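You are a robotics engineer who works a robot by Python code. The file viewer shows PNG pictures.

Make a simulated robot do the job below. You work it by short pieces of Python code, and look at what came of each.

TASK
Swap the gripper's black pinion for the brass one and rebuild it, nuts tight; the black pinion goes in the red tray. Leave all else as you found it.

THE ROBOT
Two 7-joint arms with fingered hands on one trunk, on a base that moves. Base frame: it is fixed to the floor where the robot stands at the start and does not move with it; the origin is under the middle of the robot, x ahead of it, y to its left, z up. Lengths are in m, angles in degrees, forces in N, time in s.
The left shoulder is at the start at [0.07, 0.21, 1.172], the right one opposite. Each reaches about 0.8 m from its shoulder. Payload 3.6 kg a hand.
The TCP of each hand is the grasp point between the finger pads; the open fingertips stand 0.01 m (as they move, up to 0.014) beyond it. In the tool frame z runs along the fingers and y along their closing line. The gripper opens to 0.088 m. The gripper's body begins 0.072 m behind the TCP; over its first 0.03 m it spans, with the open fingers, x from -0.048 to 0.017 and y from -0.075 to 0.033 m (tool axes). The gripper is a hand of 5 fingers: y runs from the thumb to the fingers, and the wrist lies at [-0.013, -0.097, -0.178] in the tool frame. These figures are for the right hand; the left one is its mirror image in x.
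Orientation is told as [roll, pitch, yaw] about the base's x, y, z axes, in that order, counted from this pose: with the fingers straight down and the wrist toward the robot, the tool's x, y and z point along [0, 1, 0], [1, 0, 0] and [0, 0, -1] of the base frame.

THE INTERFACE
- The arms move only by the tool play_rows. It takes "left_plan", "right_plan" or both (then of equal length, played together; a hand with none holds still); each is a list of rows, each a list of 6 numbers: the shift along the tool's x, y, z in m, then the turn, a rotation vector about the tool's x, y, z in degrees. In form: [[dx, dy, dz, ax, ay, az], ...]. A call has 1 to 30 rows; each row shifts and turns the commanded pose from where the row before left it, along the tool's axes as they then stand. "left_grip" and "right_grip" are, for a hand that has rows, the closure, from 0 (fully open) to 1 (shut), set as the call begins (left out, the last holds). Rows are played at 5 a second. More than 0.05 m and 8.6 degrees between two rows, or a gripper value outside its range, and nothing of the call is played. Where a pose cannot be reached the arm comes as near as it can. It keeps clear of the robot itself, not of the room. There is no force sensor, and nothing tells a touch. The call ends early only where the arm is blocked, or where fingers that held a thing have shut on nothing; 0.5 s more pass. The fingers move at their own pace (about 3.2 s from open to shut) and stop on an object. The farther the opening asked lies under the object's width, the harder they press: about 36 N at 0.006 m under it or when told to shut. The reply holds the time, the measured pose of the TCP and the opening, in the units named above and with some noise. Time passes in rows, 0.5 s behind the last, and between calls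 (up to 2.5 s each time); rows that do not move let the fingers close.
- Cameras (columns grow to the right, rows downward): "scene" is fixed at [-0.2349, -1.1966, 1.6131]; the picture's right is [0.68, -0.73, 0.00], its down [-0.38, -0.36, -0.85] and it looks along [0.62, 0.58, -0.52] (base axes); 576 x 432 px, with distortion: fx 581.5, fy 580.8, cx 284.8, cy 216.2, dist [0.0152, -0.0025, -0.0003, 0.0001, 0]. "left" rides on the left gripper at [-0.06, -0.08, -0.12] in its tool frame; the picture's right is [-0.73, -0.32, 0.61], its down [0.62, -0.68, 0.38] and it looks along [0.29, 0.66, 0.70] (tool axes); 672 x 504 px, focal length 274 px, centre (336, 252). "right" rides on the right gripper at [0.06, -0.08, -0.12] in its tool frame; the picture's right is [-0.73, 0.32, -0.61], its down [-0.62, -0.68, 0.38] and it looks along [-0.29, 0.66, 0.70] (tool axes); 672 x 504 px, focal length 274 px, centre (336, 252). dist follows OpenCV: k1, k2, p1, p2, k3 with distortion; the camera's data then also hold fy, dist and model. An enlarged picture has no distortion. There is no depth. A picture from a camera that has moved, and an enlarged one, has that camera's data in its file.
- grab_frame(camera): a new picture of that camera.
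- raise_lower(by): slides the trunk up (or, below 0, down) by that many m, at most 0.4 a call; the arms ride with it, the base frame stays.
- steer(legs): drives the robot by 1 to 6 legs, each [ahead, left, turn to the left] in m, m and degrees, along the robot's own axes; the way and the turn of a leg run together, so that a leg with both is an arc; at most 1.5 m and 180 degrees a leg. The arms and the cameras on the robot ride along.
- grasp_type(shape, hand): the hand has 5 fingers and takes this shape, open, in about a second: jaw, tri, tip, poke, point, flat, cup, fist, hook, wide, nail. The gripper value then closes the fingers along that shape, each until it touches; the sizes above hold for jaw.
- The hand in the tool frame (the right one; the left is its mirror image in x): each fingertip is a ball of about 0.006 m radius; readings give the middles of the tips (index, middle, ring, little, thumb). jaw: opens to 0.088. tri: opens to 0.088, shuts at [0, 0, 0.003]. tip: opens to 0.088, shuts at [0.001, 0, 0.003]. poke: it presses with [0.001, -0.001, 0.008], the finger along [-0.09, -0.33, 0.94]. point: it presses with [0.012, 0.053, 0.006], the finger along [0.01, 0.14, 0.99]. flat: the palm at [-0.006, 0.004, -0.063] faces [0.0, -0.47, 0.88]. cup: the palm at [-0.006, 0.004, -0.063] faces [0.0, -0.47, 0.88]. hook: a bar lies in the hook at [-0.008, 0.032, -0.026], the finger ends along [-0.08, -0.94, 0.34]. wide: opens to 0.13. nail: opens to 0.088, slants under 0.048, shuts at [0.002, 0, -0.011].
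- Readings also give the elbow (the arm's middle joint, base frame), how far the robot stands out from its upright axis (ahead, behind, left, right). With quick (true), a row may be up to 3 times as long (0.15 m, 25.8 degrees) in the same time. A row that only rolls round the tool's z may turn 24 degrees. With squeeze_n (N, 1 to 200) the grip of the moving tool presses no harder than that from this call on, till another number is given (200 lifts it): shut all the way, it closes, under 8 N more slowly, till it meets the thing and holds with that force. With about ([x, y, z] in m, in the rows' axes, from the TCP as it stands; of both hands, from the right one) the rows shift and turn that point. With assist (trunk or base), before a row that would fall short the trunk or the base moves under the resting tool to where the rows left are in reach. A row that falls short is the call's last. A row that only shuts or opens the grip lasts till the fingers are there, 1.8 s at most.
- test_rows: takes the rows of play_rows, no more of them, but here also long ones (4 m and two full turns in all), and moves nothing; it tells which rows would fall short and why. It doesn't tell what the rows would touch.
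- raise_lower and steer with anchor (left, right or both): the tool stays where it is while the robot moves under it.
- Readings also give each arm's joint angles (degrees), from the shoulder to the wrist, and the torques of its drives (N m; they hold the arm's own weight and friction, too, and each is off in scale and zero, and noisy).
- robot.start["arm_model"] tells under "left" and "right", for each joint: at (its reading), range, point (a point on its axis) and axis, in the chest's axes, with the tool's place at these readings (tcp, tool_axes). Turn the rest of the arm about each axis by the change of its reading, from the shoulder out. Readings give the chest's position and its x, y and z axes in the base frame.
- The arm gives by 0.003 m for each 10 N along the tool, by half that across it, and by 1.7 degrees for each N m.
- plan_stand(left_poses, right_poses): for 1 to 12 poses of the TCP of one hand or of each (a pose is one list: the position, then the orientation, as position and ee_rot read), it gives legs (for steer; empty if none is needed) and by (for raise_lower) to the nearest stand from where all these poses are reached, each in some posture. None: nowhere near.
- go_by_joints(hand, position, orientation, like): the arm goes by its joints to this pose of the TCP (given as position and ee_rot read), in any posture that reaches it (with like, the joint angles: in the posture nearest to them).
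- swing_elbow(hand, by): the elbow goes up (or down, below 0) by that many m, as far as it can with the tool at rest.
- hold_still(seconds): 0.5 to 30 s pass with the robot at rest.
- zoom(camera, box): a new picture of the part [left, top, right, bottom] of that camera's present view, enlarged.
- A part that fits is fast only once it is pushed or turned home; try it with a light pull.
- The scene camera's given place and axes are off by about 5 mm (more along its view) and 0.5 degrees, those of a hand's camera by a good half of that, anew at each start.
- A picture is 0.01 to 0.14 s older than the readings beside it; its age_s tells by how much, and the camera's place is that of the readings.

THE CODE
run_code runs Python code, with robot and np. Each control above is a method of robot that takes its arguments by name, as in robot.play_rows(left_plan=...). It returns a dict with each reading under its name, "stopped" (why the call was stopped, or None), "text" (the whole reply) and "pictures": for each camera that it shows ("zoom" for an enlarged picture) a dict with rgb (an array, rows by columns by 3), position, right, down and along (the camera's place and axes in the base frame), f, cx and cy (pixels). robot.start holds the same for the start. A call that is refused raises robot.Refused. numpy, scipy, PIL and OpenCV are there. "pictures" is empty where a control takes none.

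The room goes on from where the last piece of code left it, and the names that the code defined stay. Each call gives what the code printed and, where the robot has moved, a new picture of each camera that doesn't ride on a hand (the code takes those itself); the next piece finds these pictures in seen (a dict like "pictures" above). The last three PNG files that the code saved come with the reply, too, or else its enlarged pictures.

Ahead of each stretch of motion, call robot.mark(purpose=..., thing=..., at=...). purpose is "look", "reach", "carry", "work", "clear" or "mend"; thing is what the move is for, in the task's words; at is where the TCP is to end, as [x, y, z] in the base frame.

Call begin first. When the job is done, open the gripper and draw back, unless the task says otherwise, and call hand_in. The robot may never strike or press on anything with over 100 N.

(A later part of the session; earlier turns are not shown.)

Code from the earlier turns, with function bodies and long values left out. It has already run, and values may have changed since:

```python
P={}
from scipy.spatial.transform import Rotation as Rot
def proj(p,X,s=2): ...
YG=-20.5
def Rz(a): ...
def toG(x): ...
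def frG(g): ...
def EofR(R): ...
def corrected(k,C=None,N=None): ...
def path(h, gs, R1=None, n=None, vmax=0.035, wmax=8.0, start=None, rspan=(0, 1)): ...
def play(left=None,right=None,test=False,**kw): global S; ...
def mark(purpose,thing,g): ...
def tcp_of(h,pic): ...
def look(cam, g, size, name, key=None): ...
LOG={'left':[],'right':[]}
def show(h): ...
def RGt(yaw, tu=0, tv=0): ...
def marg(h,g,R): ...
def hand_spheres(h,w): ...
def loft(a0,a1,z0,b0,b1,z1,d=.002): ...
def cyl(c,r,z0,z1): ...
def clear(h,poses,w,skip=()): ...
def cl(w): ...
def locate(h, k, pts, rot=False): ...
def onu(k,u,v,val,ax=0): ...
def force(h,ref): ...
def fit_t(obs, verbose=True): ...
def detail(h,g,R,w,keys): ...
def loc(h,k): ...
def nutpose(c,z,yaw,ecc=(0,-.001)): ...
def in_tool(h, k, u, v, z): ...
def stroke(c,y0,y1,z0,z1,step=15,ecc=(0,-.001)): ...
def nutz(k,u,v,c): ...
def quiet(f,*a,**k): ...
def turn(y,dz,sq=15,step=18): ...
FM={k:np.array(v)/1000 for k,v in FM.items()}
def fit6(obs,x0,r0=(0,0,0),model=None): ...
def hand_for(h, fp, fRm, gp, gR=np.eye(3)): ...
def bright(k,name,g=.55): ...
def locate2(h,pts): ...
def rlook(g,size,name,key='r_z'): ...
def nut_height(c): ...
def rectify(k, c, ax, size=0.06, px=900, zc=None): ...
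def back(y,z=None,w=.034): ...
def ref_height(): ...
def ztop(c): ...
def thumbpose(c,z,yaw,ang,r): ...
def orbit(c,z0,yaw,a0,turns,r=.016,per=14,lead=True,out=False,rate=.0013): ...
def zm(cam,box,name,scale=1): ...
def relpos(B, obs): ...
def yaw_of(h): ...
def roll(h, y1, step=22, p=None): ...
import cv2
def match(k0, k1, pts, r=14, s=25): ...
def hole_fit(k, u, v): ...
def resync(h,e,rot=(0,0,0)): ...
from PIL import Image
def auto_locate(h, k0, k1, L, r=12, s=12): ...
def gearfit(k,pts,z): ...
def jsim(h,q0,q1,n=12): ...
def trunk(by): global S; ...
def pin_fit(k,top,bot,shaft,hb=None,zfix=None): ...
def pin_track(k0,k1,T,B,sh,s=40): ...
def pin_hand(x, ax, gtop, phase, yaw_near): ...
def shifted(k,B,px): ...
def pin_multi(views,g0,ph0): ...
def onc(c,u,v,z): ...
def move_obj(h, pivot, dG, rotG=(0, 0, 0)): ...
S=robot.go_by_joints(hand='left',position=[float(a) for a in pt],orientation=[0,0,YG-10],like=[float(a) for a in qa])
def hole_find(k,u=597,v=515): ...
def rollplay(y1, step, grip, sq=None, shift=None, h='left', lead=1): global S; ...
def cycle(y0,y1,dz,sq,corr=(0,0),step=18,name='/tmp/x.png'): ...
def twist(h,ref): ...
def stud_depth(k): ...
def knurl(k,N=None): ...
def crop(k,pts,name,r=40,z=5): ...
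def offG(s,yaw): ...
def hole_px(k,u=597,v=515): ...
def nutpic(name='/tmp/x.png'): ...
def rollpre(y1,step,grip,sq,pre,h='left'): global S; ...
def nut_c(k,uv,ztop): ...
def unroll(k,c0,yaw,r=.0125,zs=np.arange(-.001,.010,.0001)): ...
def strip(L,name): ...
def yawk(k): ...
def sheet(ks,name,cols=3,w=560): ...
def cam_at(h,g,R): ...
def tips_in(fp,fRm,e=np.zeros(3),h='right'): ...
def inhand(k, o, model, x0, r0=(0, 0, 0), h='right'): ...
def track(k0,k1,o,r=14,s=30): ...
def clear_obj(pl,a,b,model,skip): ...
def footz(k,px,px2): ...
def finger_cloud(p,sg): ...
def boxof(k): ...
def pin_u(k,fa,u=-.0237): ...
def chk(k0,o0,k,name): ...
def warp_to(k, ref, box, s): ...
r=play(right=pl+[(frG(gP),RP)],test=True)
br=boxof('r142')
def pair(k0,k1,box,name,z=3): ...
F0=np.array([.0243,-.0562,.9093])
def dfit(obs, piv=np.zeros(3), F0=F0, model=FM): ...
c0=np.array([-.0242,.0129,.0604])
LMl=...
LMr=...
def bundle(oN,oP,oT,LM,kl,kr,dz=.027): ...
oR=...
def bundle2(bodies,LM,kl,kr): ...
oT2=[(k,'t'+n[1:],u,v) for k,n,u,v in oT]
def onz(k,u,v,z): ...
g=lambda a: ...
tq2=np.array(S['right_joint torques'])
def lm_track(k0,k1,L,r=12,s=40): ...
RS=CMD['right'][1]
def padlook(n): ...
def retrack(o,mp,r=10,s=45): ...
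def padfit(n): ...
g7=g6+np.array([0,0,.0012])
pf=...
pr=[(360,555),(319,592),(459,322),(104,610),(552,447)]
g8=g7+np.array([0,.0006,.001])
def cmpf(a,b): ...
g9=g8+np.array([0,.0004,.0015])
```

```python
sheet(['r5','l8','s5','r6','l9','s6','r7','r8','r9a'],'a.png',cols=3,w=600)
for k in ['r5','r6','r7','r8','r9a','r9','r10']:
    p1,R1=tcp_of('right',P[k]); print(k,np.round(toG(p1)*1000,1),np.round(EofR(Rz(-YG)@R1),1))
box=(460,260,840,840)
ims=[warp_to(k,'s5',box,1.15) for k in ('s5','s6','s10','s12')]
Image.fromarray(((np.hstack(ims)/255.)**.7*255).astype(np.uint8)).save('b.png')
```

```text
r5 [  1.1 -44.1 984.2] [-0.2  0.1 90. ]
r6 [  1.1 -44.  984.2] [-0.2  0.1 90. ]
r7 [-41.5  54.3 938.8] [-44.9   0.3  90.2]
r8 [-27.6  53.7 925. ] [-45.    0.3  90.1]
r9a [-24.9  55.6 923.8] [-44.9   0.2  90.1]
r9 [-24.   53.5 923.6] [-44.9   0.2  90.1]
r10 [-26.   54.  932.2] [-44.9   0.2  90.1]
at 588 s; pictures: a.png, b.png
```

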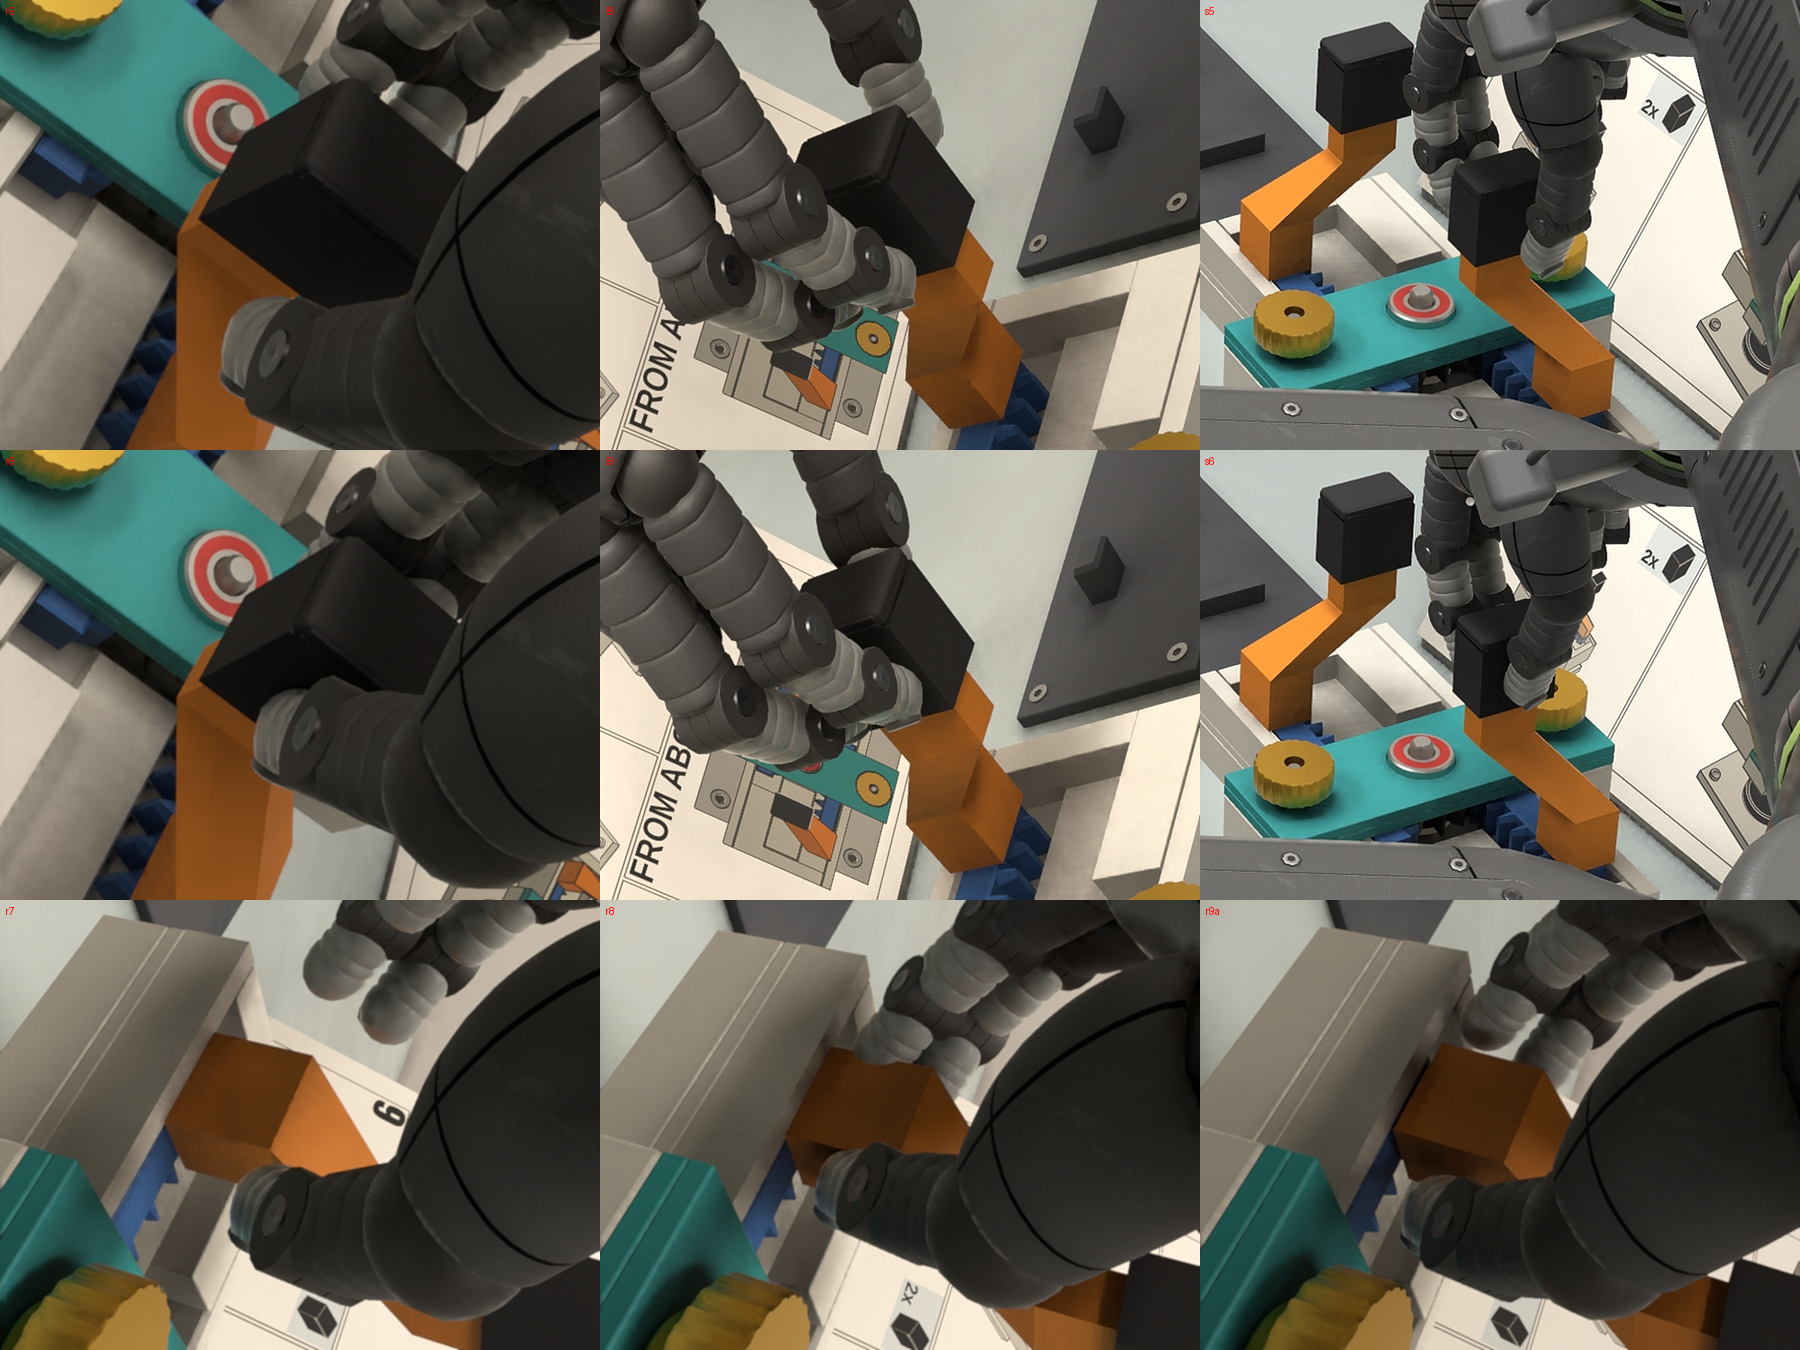

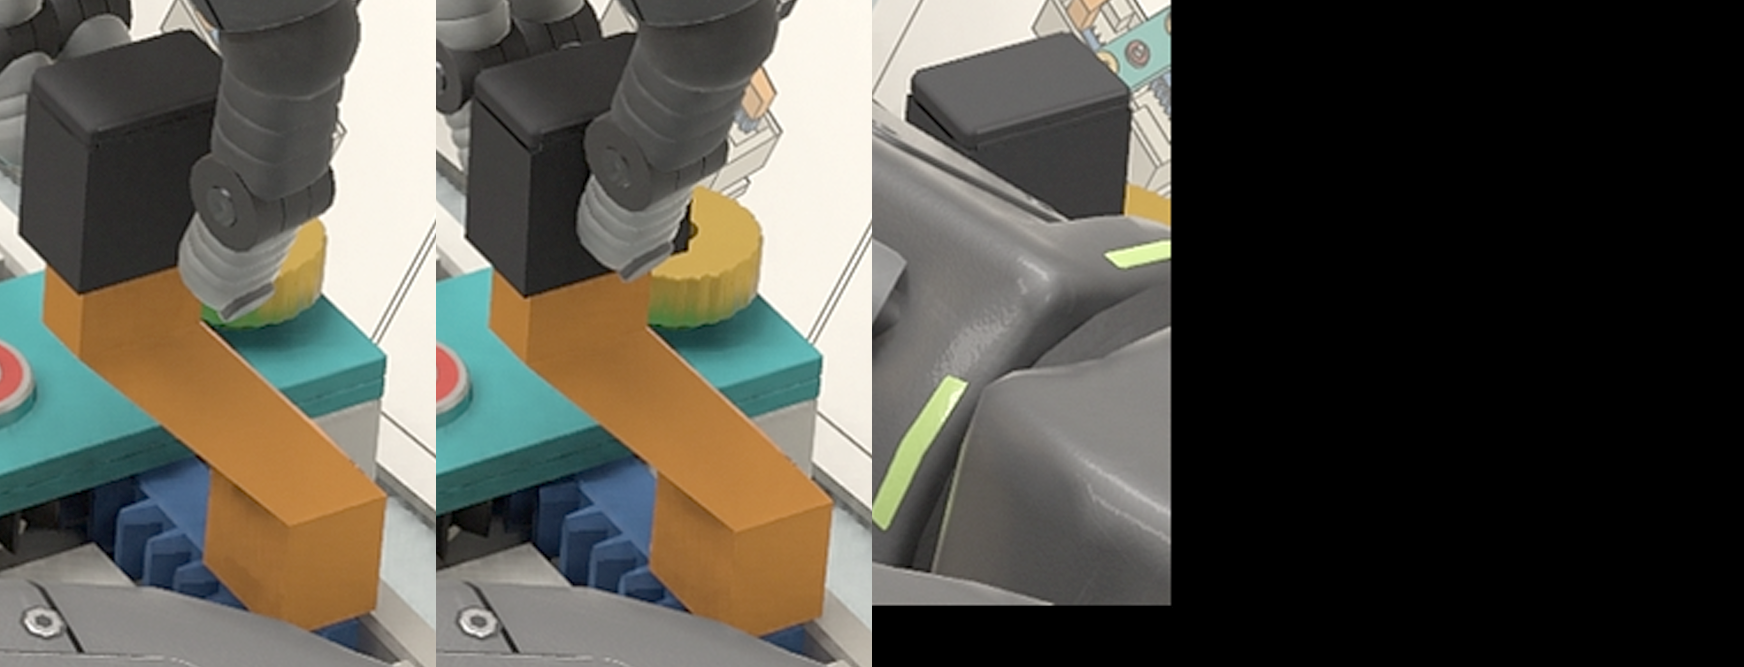

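```python
def edgeline(k,a,b,w=7,n=25):
    # subpixel straight edge between a and b (2x coords)
    im=cv2.GaussianBlur(P[k]['rgb'].astype(np.float32),(0,0),.6); a=np.array(a,float); b=np.array(b,float); t=(b-a)/np.linalg.norm(b-a); nn=np.array([-t[1],t[0]]); pts=[]
    ss=np.arange(-w,w+.01,.25)
    for s in np.linspace(0,1,n):
        q=a+(b-a)*s+ss[:,None]*nn; pr_=cv2.remap(im,(q[:,0]/2-.5).astype(np.float32)[None],(q[:,1]/2-.5).astype(np.float32)[None],cv2.INTER_CUBIC)[0]
        gr=np.linalg.norm(pr_[4:]-pr_[:-4],axis=1); i=gr.argmax(); m=(gr>.6*gr[i])&(abs(np.arange(len(gr))-i)<14)
        pts.append(a+(b-a)*s+nn*np.sum(ss[2:-2][m]*gr[m])/gr[m].sum())
    pts=np.array(pts); c=pts.mean(0); d=np.linalg.svd(pts-c)[2][0]; return c,d
def isect(l1,l2):
    s=np.linalg.solve(np.c_[l1[1],-l2[1]],l2[0]-l1[0]); return l1[0]+s[0]*l1[1]
box=(290,440,490,660)
ks_=['r5','r6','r142','r143','r153','r156']
ims=[warp_to(k,'r154',box,2.8) for k in ks_]
Image.fromarray(((np.vstack([np.hstack(ims[:3]),np.hstack(ims[3:])])/255.)**.6*255).astype(np.uint8)).save('a.png')
pair('l8','l9',(620,380,960,800),'b.png',2)
```

```text
at 588 s; pictures: a.png, b.png
```

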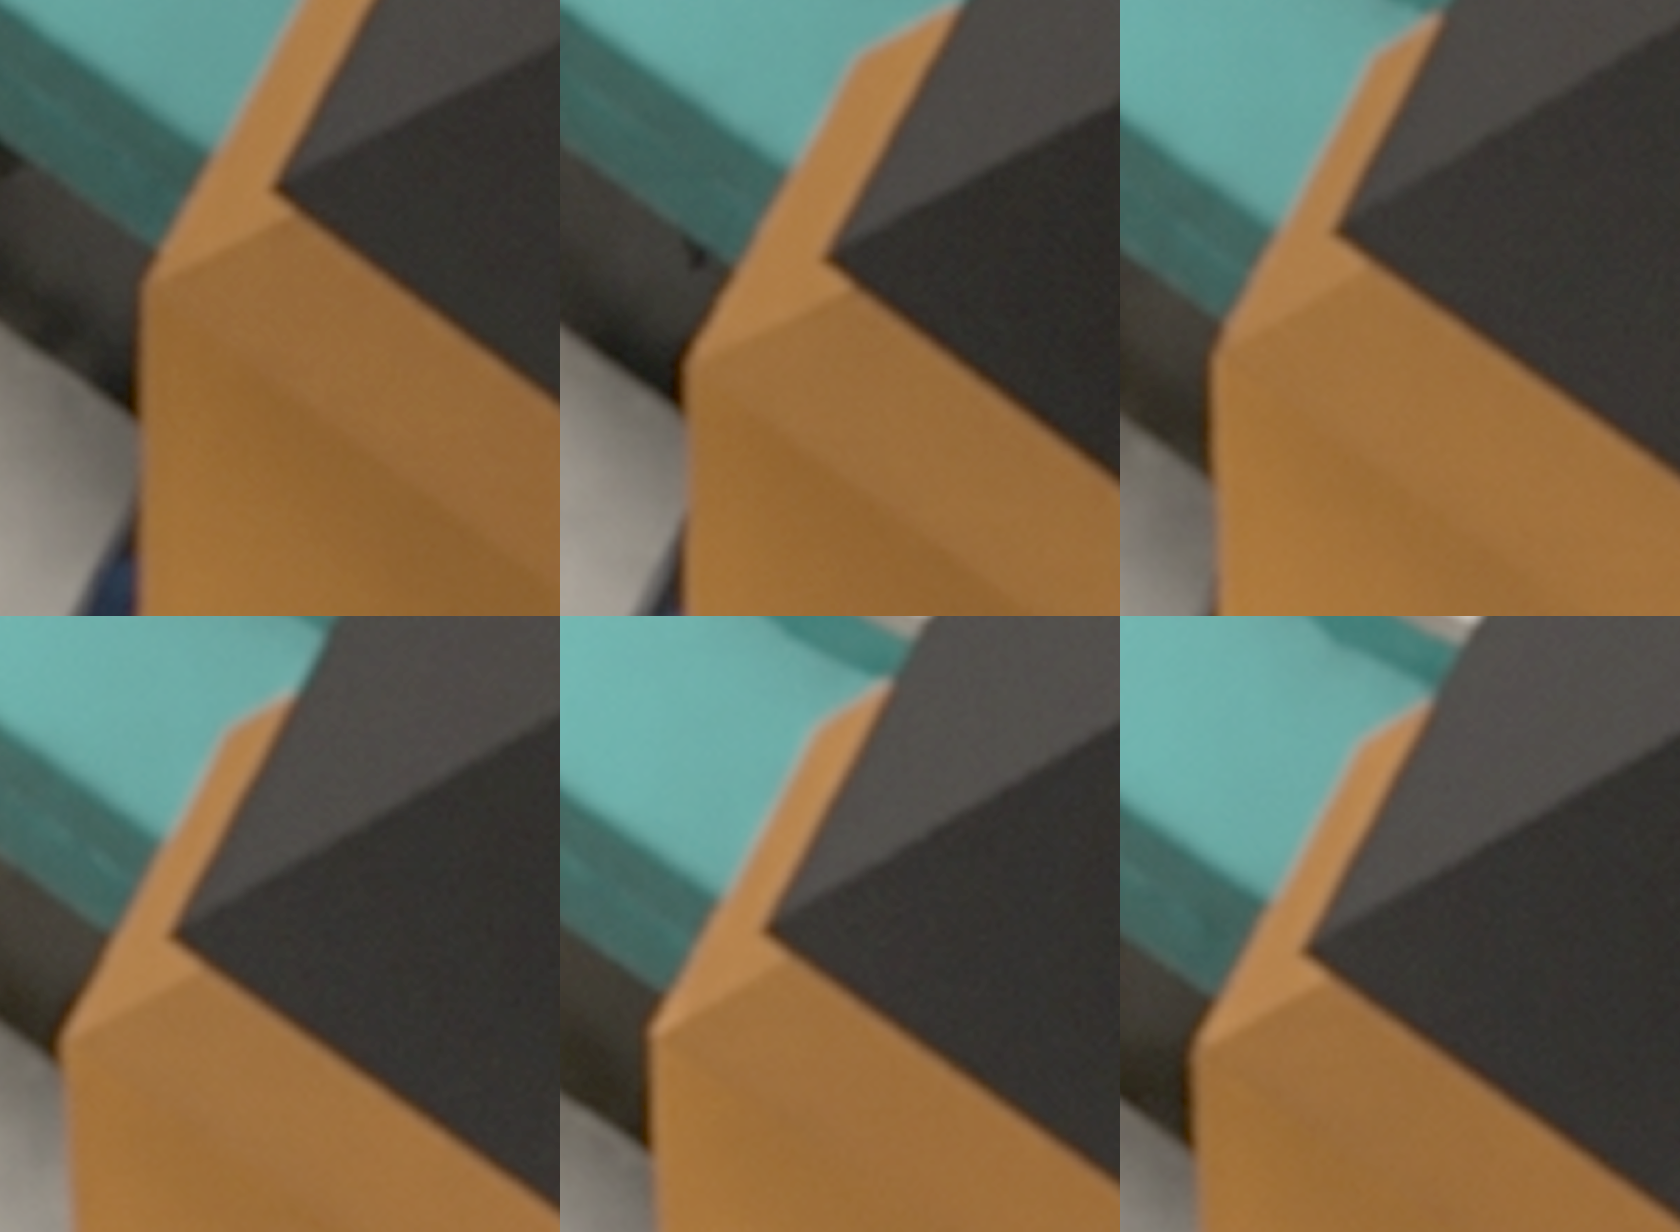

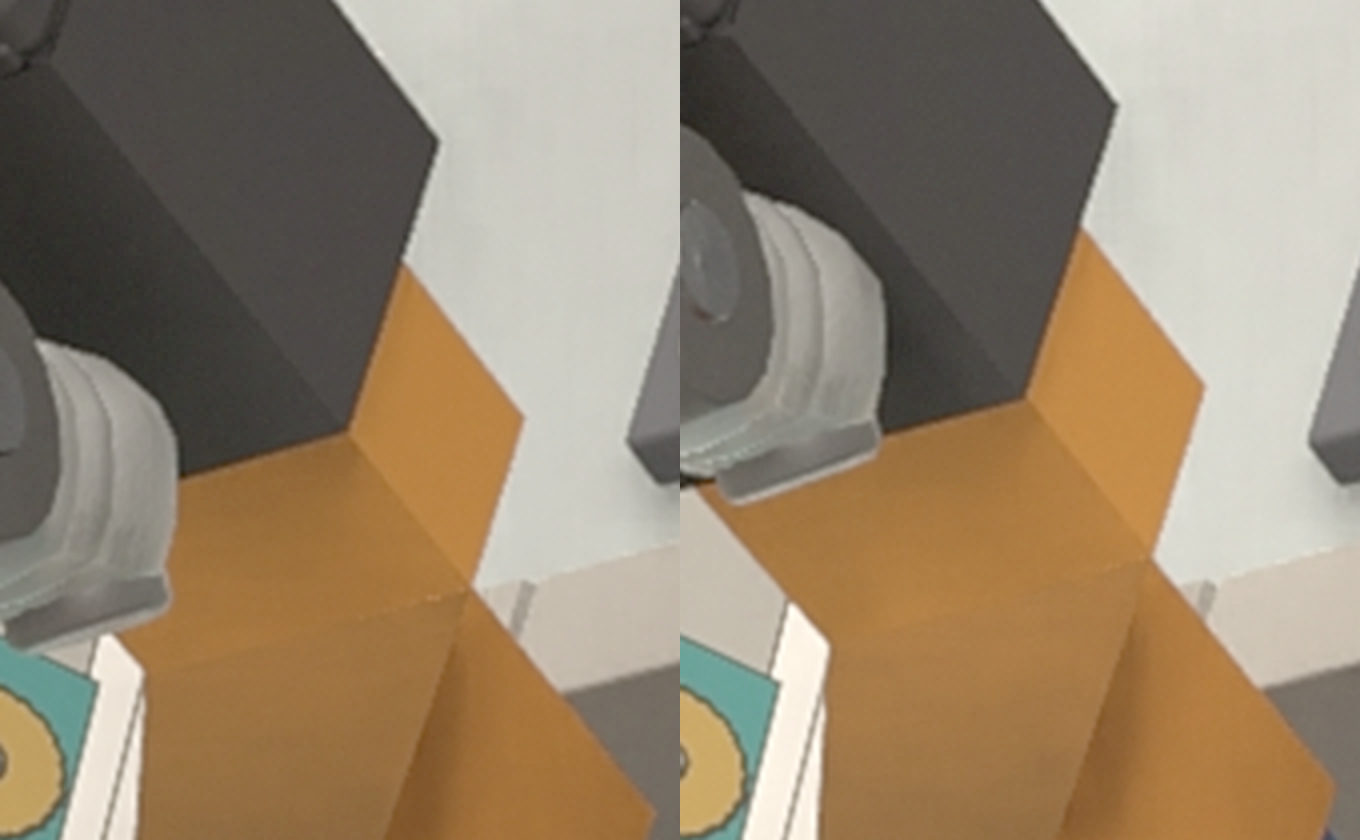

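```python
look('scene',np.array([0,.040,.972]),.1,'a.png','s158')
box=(220,30,430,330)
A=warp_to('s5','s5',box,3); B=warp_to('s158','s5',box,3); C=warp_to('s6','s5',box,3)
Image.fromarray(((np.hstack([A,C,B])/255.)**.7*255).astype(np.uint8)).save('b.png')
for k in ['s0','s1','s2','s3','s4','s5','s6','s10','s140','s148','s158']: print(k,P[k]['f'],np.round(proj(corrected(k),frG([0,.04,.97]))),np.round(proj(corrected(k),frG([0,-.043,.97]))))
```

```text
s0 2107.3 [483. 151.] [639. 302.]
s1 3043.4 [1123.  391.] [1347.  610.]
s2 3489.8 [447. 193.] [704. 443.]
s3 2663.8 [-545. -862.] [-348. -671.]
s4 2199.2 [1009.  498.] [1171.  656.]
s5 3489.8 [315. 217.] [572. 467.]
s6 3489.8 [315. 217.] [572. 467.]
s10 3489.8 [747. 300.] [1005.  551.]
s140 3492.8 [471. 204.] [728. 455.]
s148 3369.8 [469. 230.] [717. 471.]
s158 3489.8 [579. 445.] [837. 696.]
at 588 s; pictures: a.png, b.png
```

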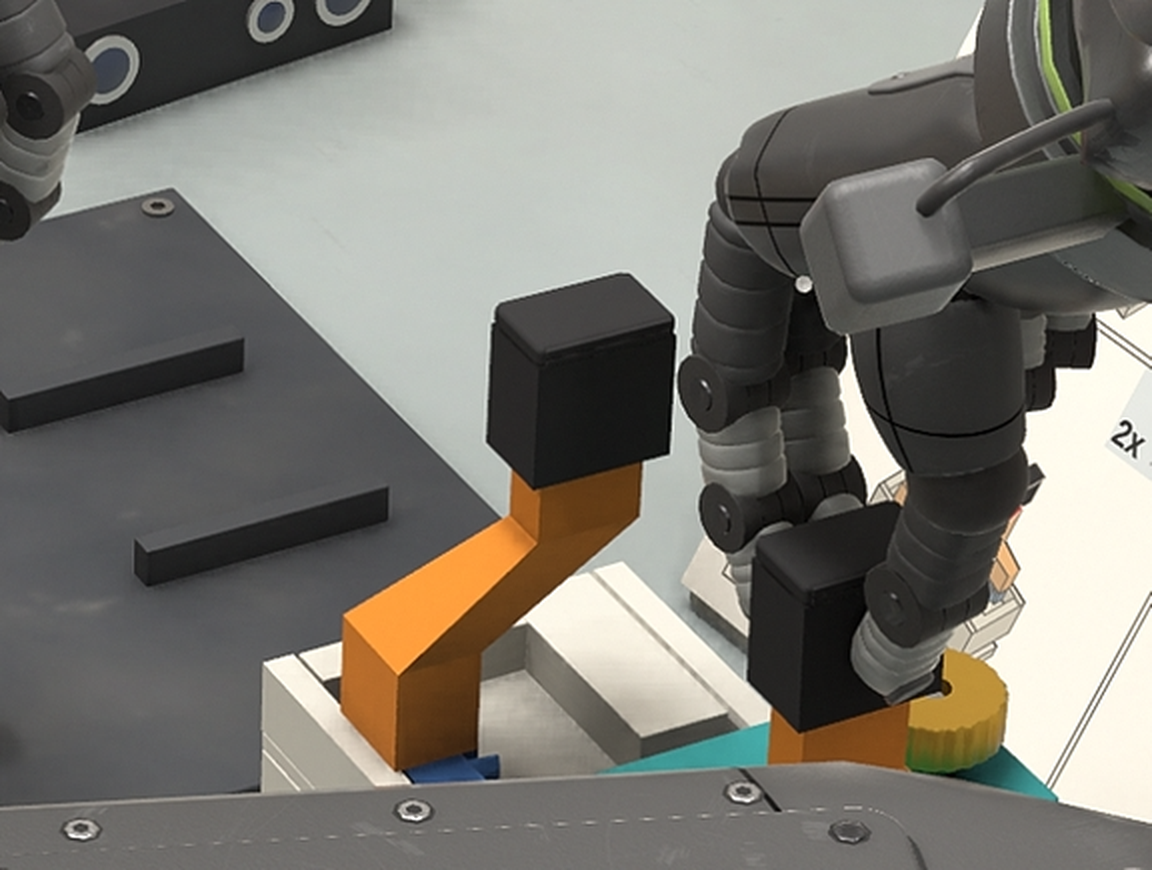

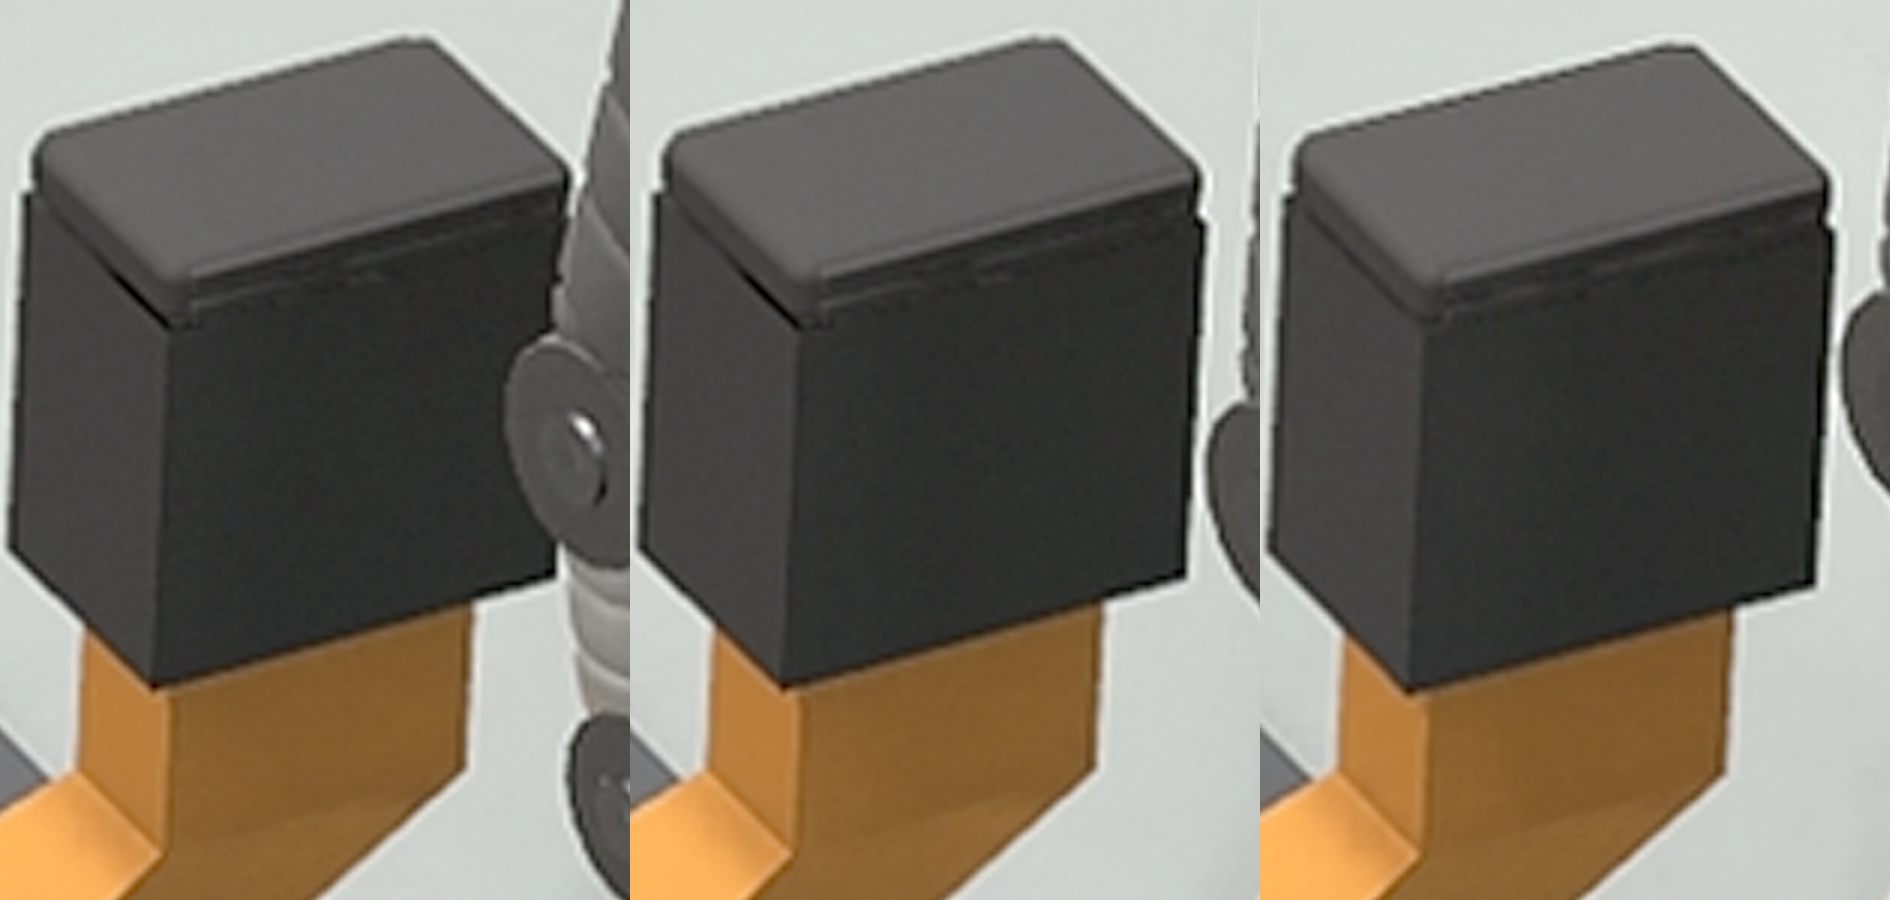

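```python
E={'pad left':((21,230),(10,520)),'pad top':((90,116),(370,45)),'pad topR':((445,52),(550,155)),'pad botL':((20,562),(75,615)),'pad botL2':((95,634),(140,678)),'pad bot':((200,679),(450,607)),'pad botR':((485,597),(545,580)),'pad mid':((166,360),(155,660)),
   'neck left':((83,650),(79,755)),'neck right':((472,625),(466,750)),'neck mid':((172,715),(166,830)),'slant R':((450,786),(345,880)),'slant L':((5,816),(65,781)),'slant mid':((150,868),(120,897))}
def e_at(k,a,b):
    off=2*np.array([P[k]['cx']-P['s5']['cx'],P[k]['cy']-P['s5']['cy']]); a=np.array(a)/3+[220,30]; b=np.array(b)/3+[220,30]
    c,d=edgeline(k,a+off,b+off,w=6); t=(b-a)/np.linalg.norm(b-a); nn=np.array([-t[1],t[0]]); d=d*np.sign(d@t)
    return (c-off-a)@nn,np.degrees(np.arcsin(d@nn)),nn
for nm,(a,b) in E.items():
    r0=e_at('s5',a,b); print('%-10s'%nm,np.round(r0[2],2),' '.join('%s %+.2f (%+.1f)'%(k,(r:=e_at(k,a,b))[0]-r0[0],r[1]-r0[1]) for k in ('s2','s6','s158')))
```

```text
pad left   [-1.   -0.04] s2 -0.00 (+0.0) s6 -0.00 (-0.0) s158 -0.03 (-0.1)
pad top    [0.25 0.97] s2 -0.19 (-0.1) s6 +0.01 (+0.0) s158 +1.61 (+0.5)
pad topR   [-0.7   0.71] s2 -0.19 (-0.1) s6 -0.00 (+0.0) s158 +1.19 (+0.9)
pad botL   [-0.69  0.72] s2 -0.20 (+1.3) s6 +0.00 (-0.0) s158 +0.90 (+1.9)
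pad botL2  [-0.7   0.72] s2 -0.03 (-0.4) s6 -0.00 (-0.0) s158 +1.72 (+1.4)
pad bot    [0.28 0.96] s2 -0.26 (-0.0) s6 -0.01 (+0.0) s158 +1.66 (+0.6)
pad botR   [0.27 0.96] s2 -0.13 (-0.0) s6 -0.00 (+0.0) s158 +2.42 (+0.9)
pad mid    [-1.   -0.04] s2 +0.01 (+0.2) s6 -0.04 (+0.0) s158 +1.38 (+0.1)
neck left  [-1.   -0.04] s2 -0.02 (+0.5) s6 +0.02 (+0.1) s158 -0.15 (+1.4)
neck right [-1.   -0.05] s2 -0.02 (+0.0) s6 +0.01 (+0.0) s158 -0.32 (+0.1)
neck mid   [-1.   -0.05] s2 +0.00 (-0.0) s6 -0.05 (+0.1) s158 +0.69 (+0.6)
slant R    [-0.67 -0.75] s2 +0.21 (-0.3) s6 -0.00 (-0.0) s158 -0.99 (+0.4)
slant L    [0.5  0.86] s2 -0.26 (-0.2) s6 +0.01 (+0.0) s158 +0.21 (+0.3)
slant mid  [-0.7  -0.72] s2 +0.03 (+1.3) s6 +0.02 (+0.1) s158 +0.24 (-0.2)
at 588 s; pictures: none, as the robot has not moved
```

```python
g10=np.array([.0003,-.0410,1.019])
mark('mend','right finger pad',g10)
play(right=path('right',[g10],RS,n=5))
P['l160']=zm('left',boxof('l146'),'a.png',2); P['r160']=zm('right',br,None,2); P['l160f']=zm('left',boxof('l144'),'b.png',2); P['r160f']=zm('right',boxof('r148'),None,2)
look('scene',np.array([0,-.02,.972]),.1,'c.png','s160')
force('right',tq2); tq4=np.array(S['right_joint torques'])
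print([tuple(np.round(np.array(x[:2])-p,1).tolist()) for p,x in zip(pf[:-1],match('l154f','l160f',pf[:-1],r=14,s=20))])
print(match('r157','r160',[(357,562),(545,450)]))
```

```text
right cmd [   0.3  -41.  1019. ] [ 1.6 -1.  89.6] err tcp [ 0.2 -0.5 -1. ] cam [-0.9 -0.   0.2] rot [-0.1  0.   0. ] w 0.0124 
   q [93, 28, -90, 93, 112, -57, -30] tq [15.16, -0.49, 5.65, -0.35, 0.25, 0.42, 0.0] t 589.4 None [160.0, -50.0]
hand pushes with [ 0.  -0.3  0.6] N
[(2.0, 0.0), (1.0, 0.0), (1.0, 0.5), (1.5, 0.0), (8.5, -5.5), (7.5, -3.5), (7.0, -4.5), (8.0, -4.0), (7.0, -2.5), (7.0, -3.5), (6.5, -2.5)]
[(358.0, 566.0, 0.99), (543.5, 454.5, 0.98)]
at 589 s; pictures: scene, a.png, b.png, c.png
```

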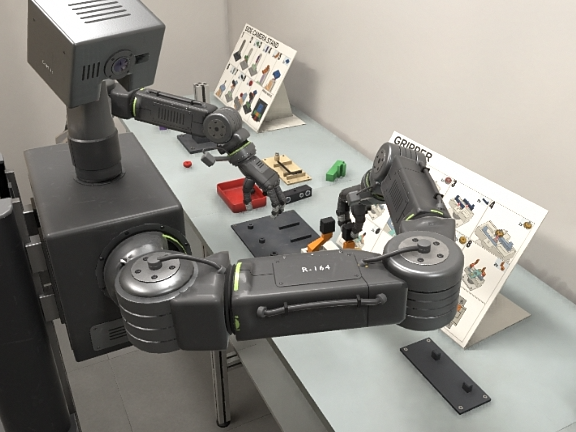

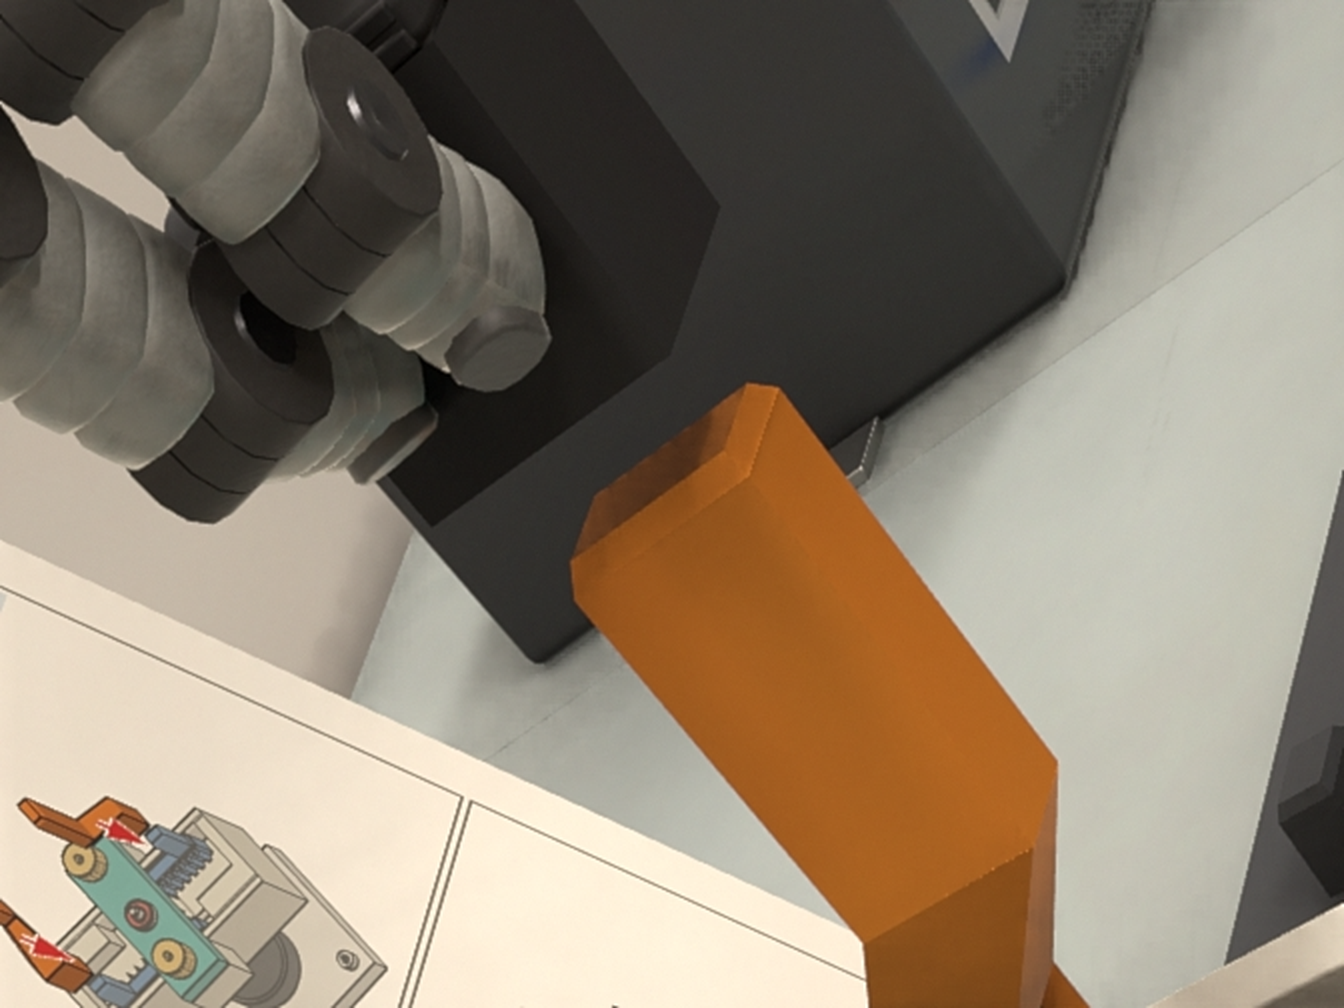

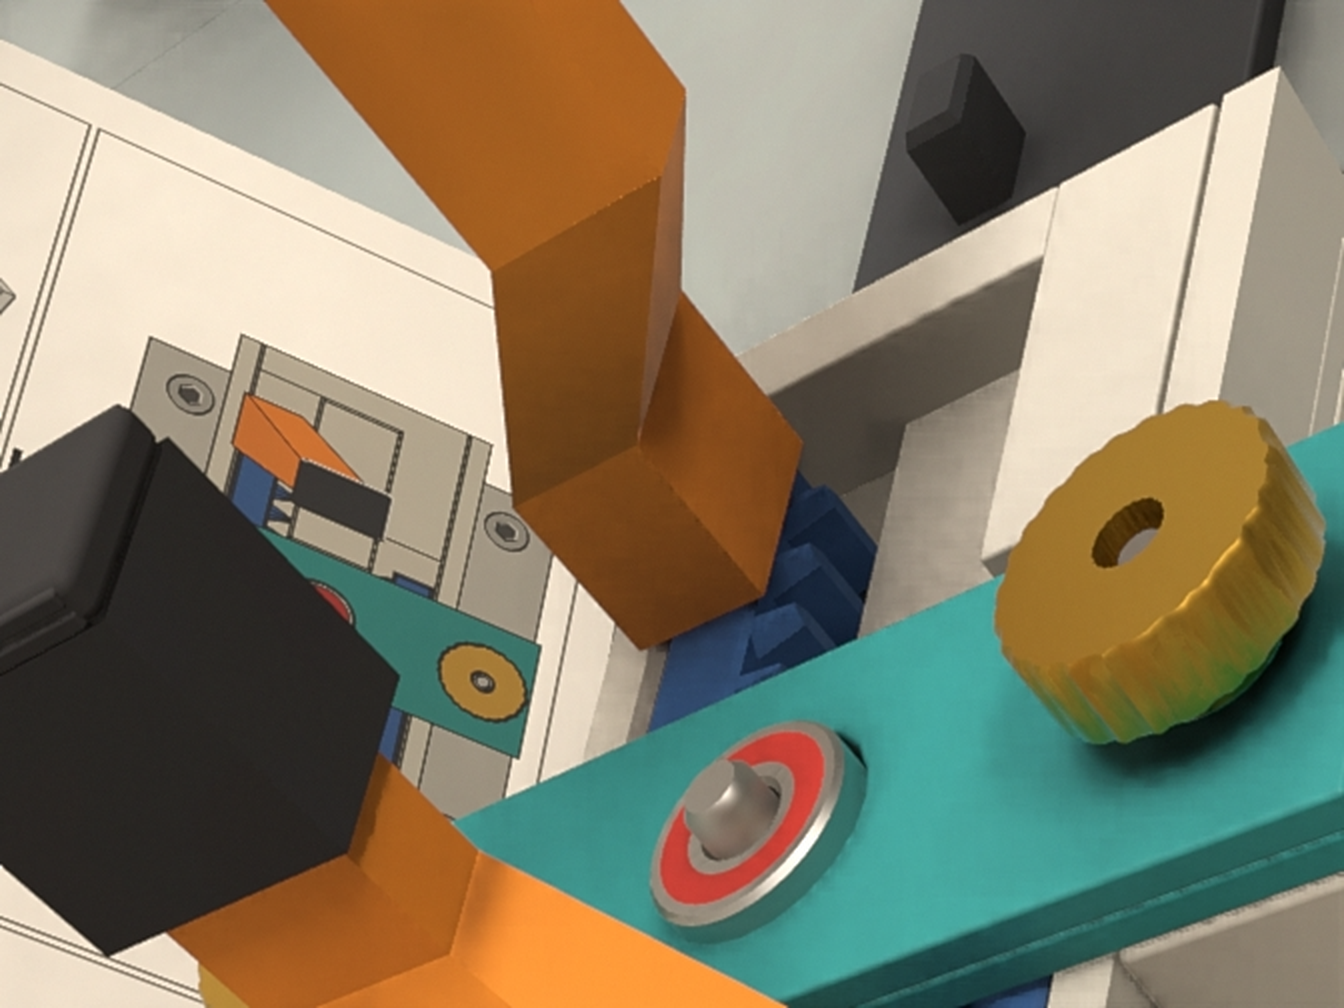

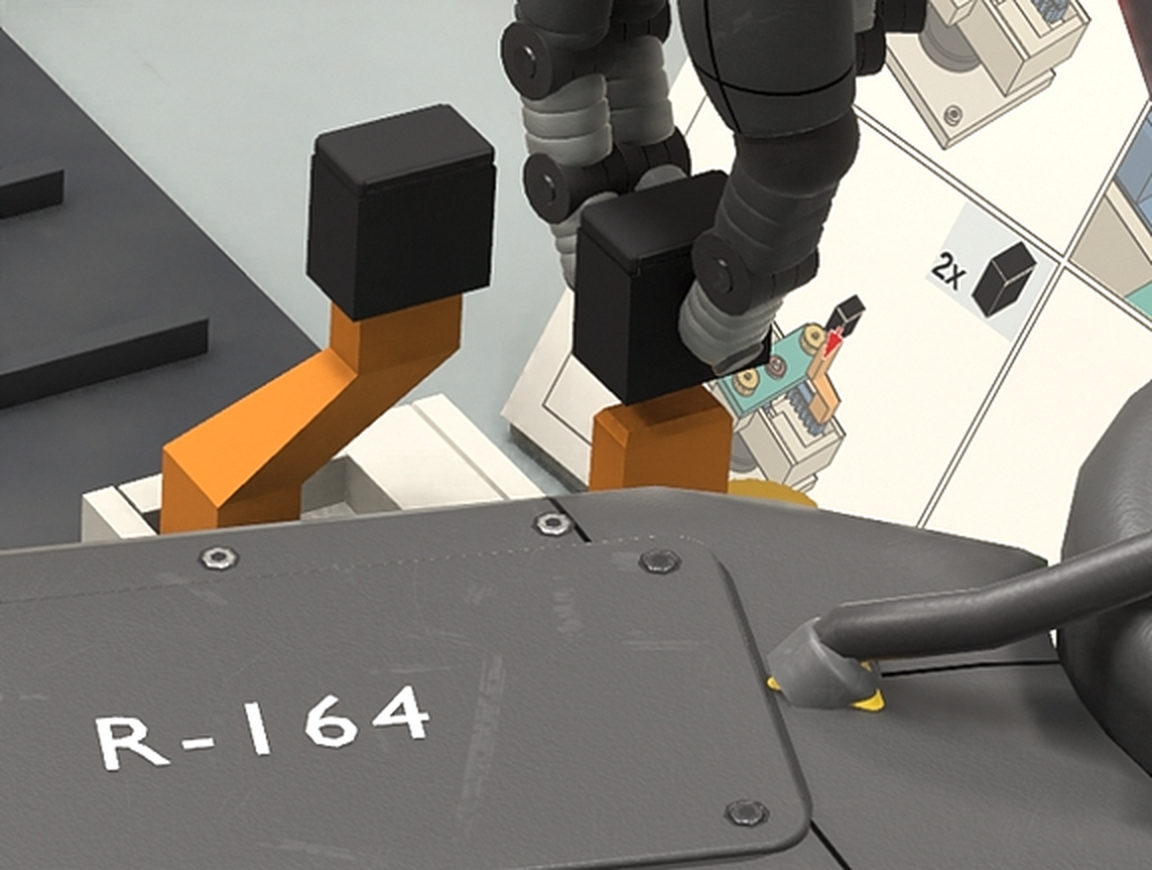

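```python
P['r161']=robot.grab_frame(camera='right')['pictures']['right']; P['l161']=robot.grab_frame(camera='left')['pictures']['left']
mp={'l146':'l160','l146f':'l160f','r146':'r160','r148':'r160f','l147':'l161','r147':'r161'}
a=retrack(oR+oT2,mp,s=60); L=retrack(LMl+LMr[:-1],mp,s=25)
b=[('l160','p--0',719,207),('l160','p++0',432,527),('l160','p-+0',671,356),('r160','p--0',357,566),('r160','p--1',543,454)]
xb=bundle2([(a,FM,F0),(b,FM,F0+[0,0,.033])],L,'l161','r161')
for i in (0,1): print(np.round((xb[12+6*i:15+6*i]+Rot.from_rotvec(xb[15+6*i:18+6*i]).apply(c0+[0,0,.025*(1-i)]))*1000,1))
for k,n in (('sh_l','a.png'),('sh_r','b.png')):
    Image.fromarray(P[k]['rgb']).resize((1344,1008),Image.LANCZOS).save(n)
Image.fromarray(P['r160']['rgb']).resize((1344,1008),Image.LANCZOS).save('c.png')
```

```text
lost l146f f-+1 (639.0, 446.0, 0.81)
lost l146 t-+ (748.0, 481.0, 0.8)
lost l146f shaft (706.0, 788.5, 0.55)
cams [ 0.36 -0.56 -0.54 -0.   -0.05  0.03  1.17  0.42 -0.46 -0.19  0.02 -0.03]
body 0 [ 24.3 -56.  909.6] [-0.14 -0.35 -1.3 ]
body 1 [ 26.2 -55.  943.3] [-0.13 -1.56  0.58]
res [0.1 0.1 0.1 0.1 0.2 0.1 0.1 0.2 0.6 0.3 0.3 0.3 0.1 0.1 0.5 0.1 0.2 0.1 0.4 0.3 0.3 0.3 0.4 0.2 0.1 0.1 0.2 0.1 0.3 0.2 0.2 0.1 0.1]
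[ -0.1 -42.3 994.8]
[   0.2  -42.2 1003. ]
at 589 s; pictures: a.png, b.png, c.png
```

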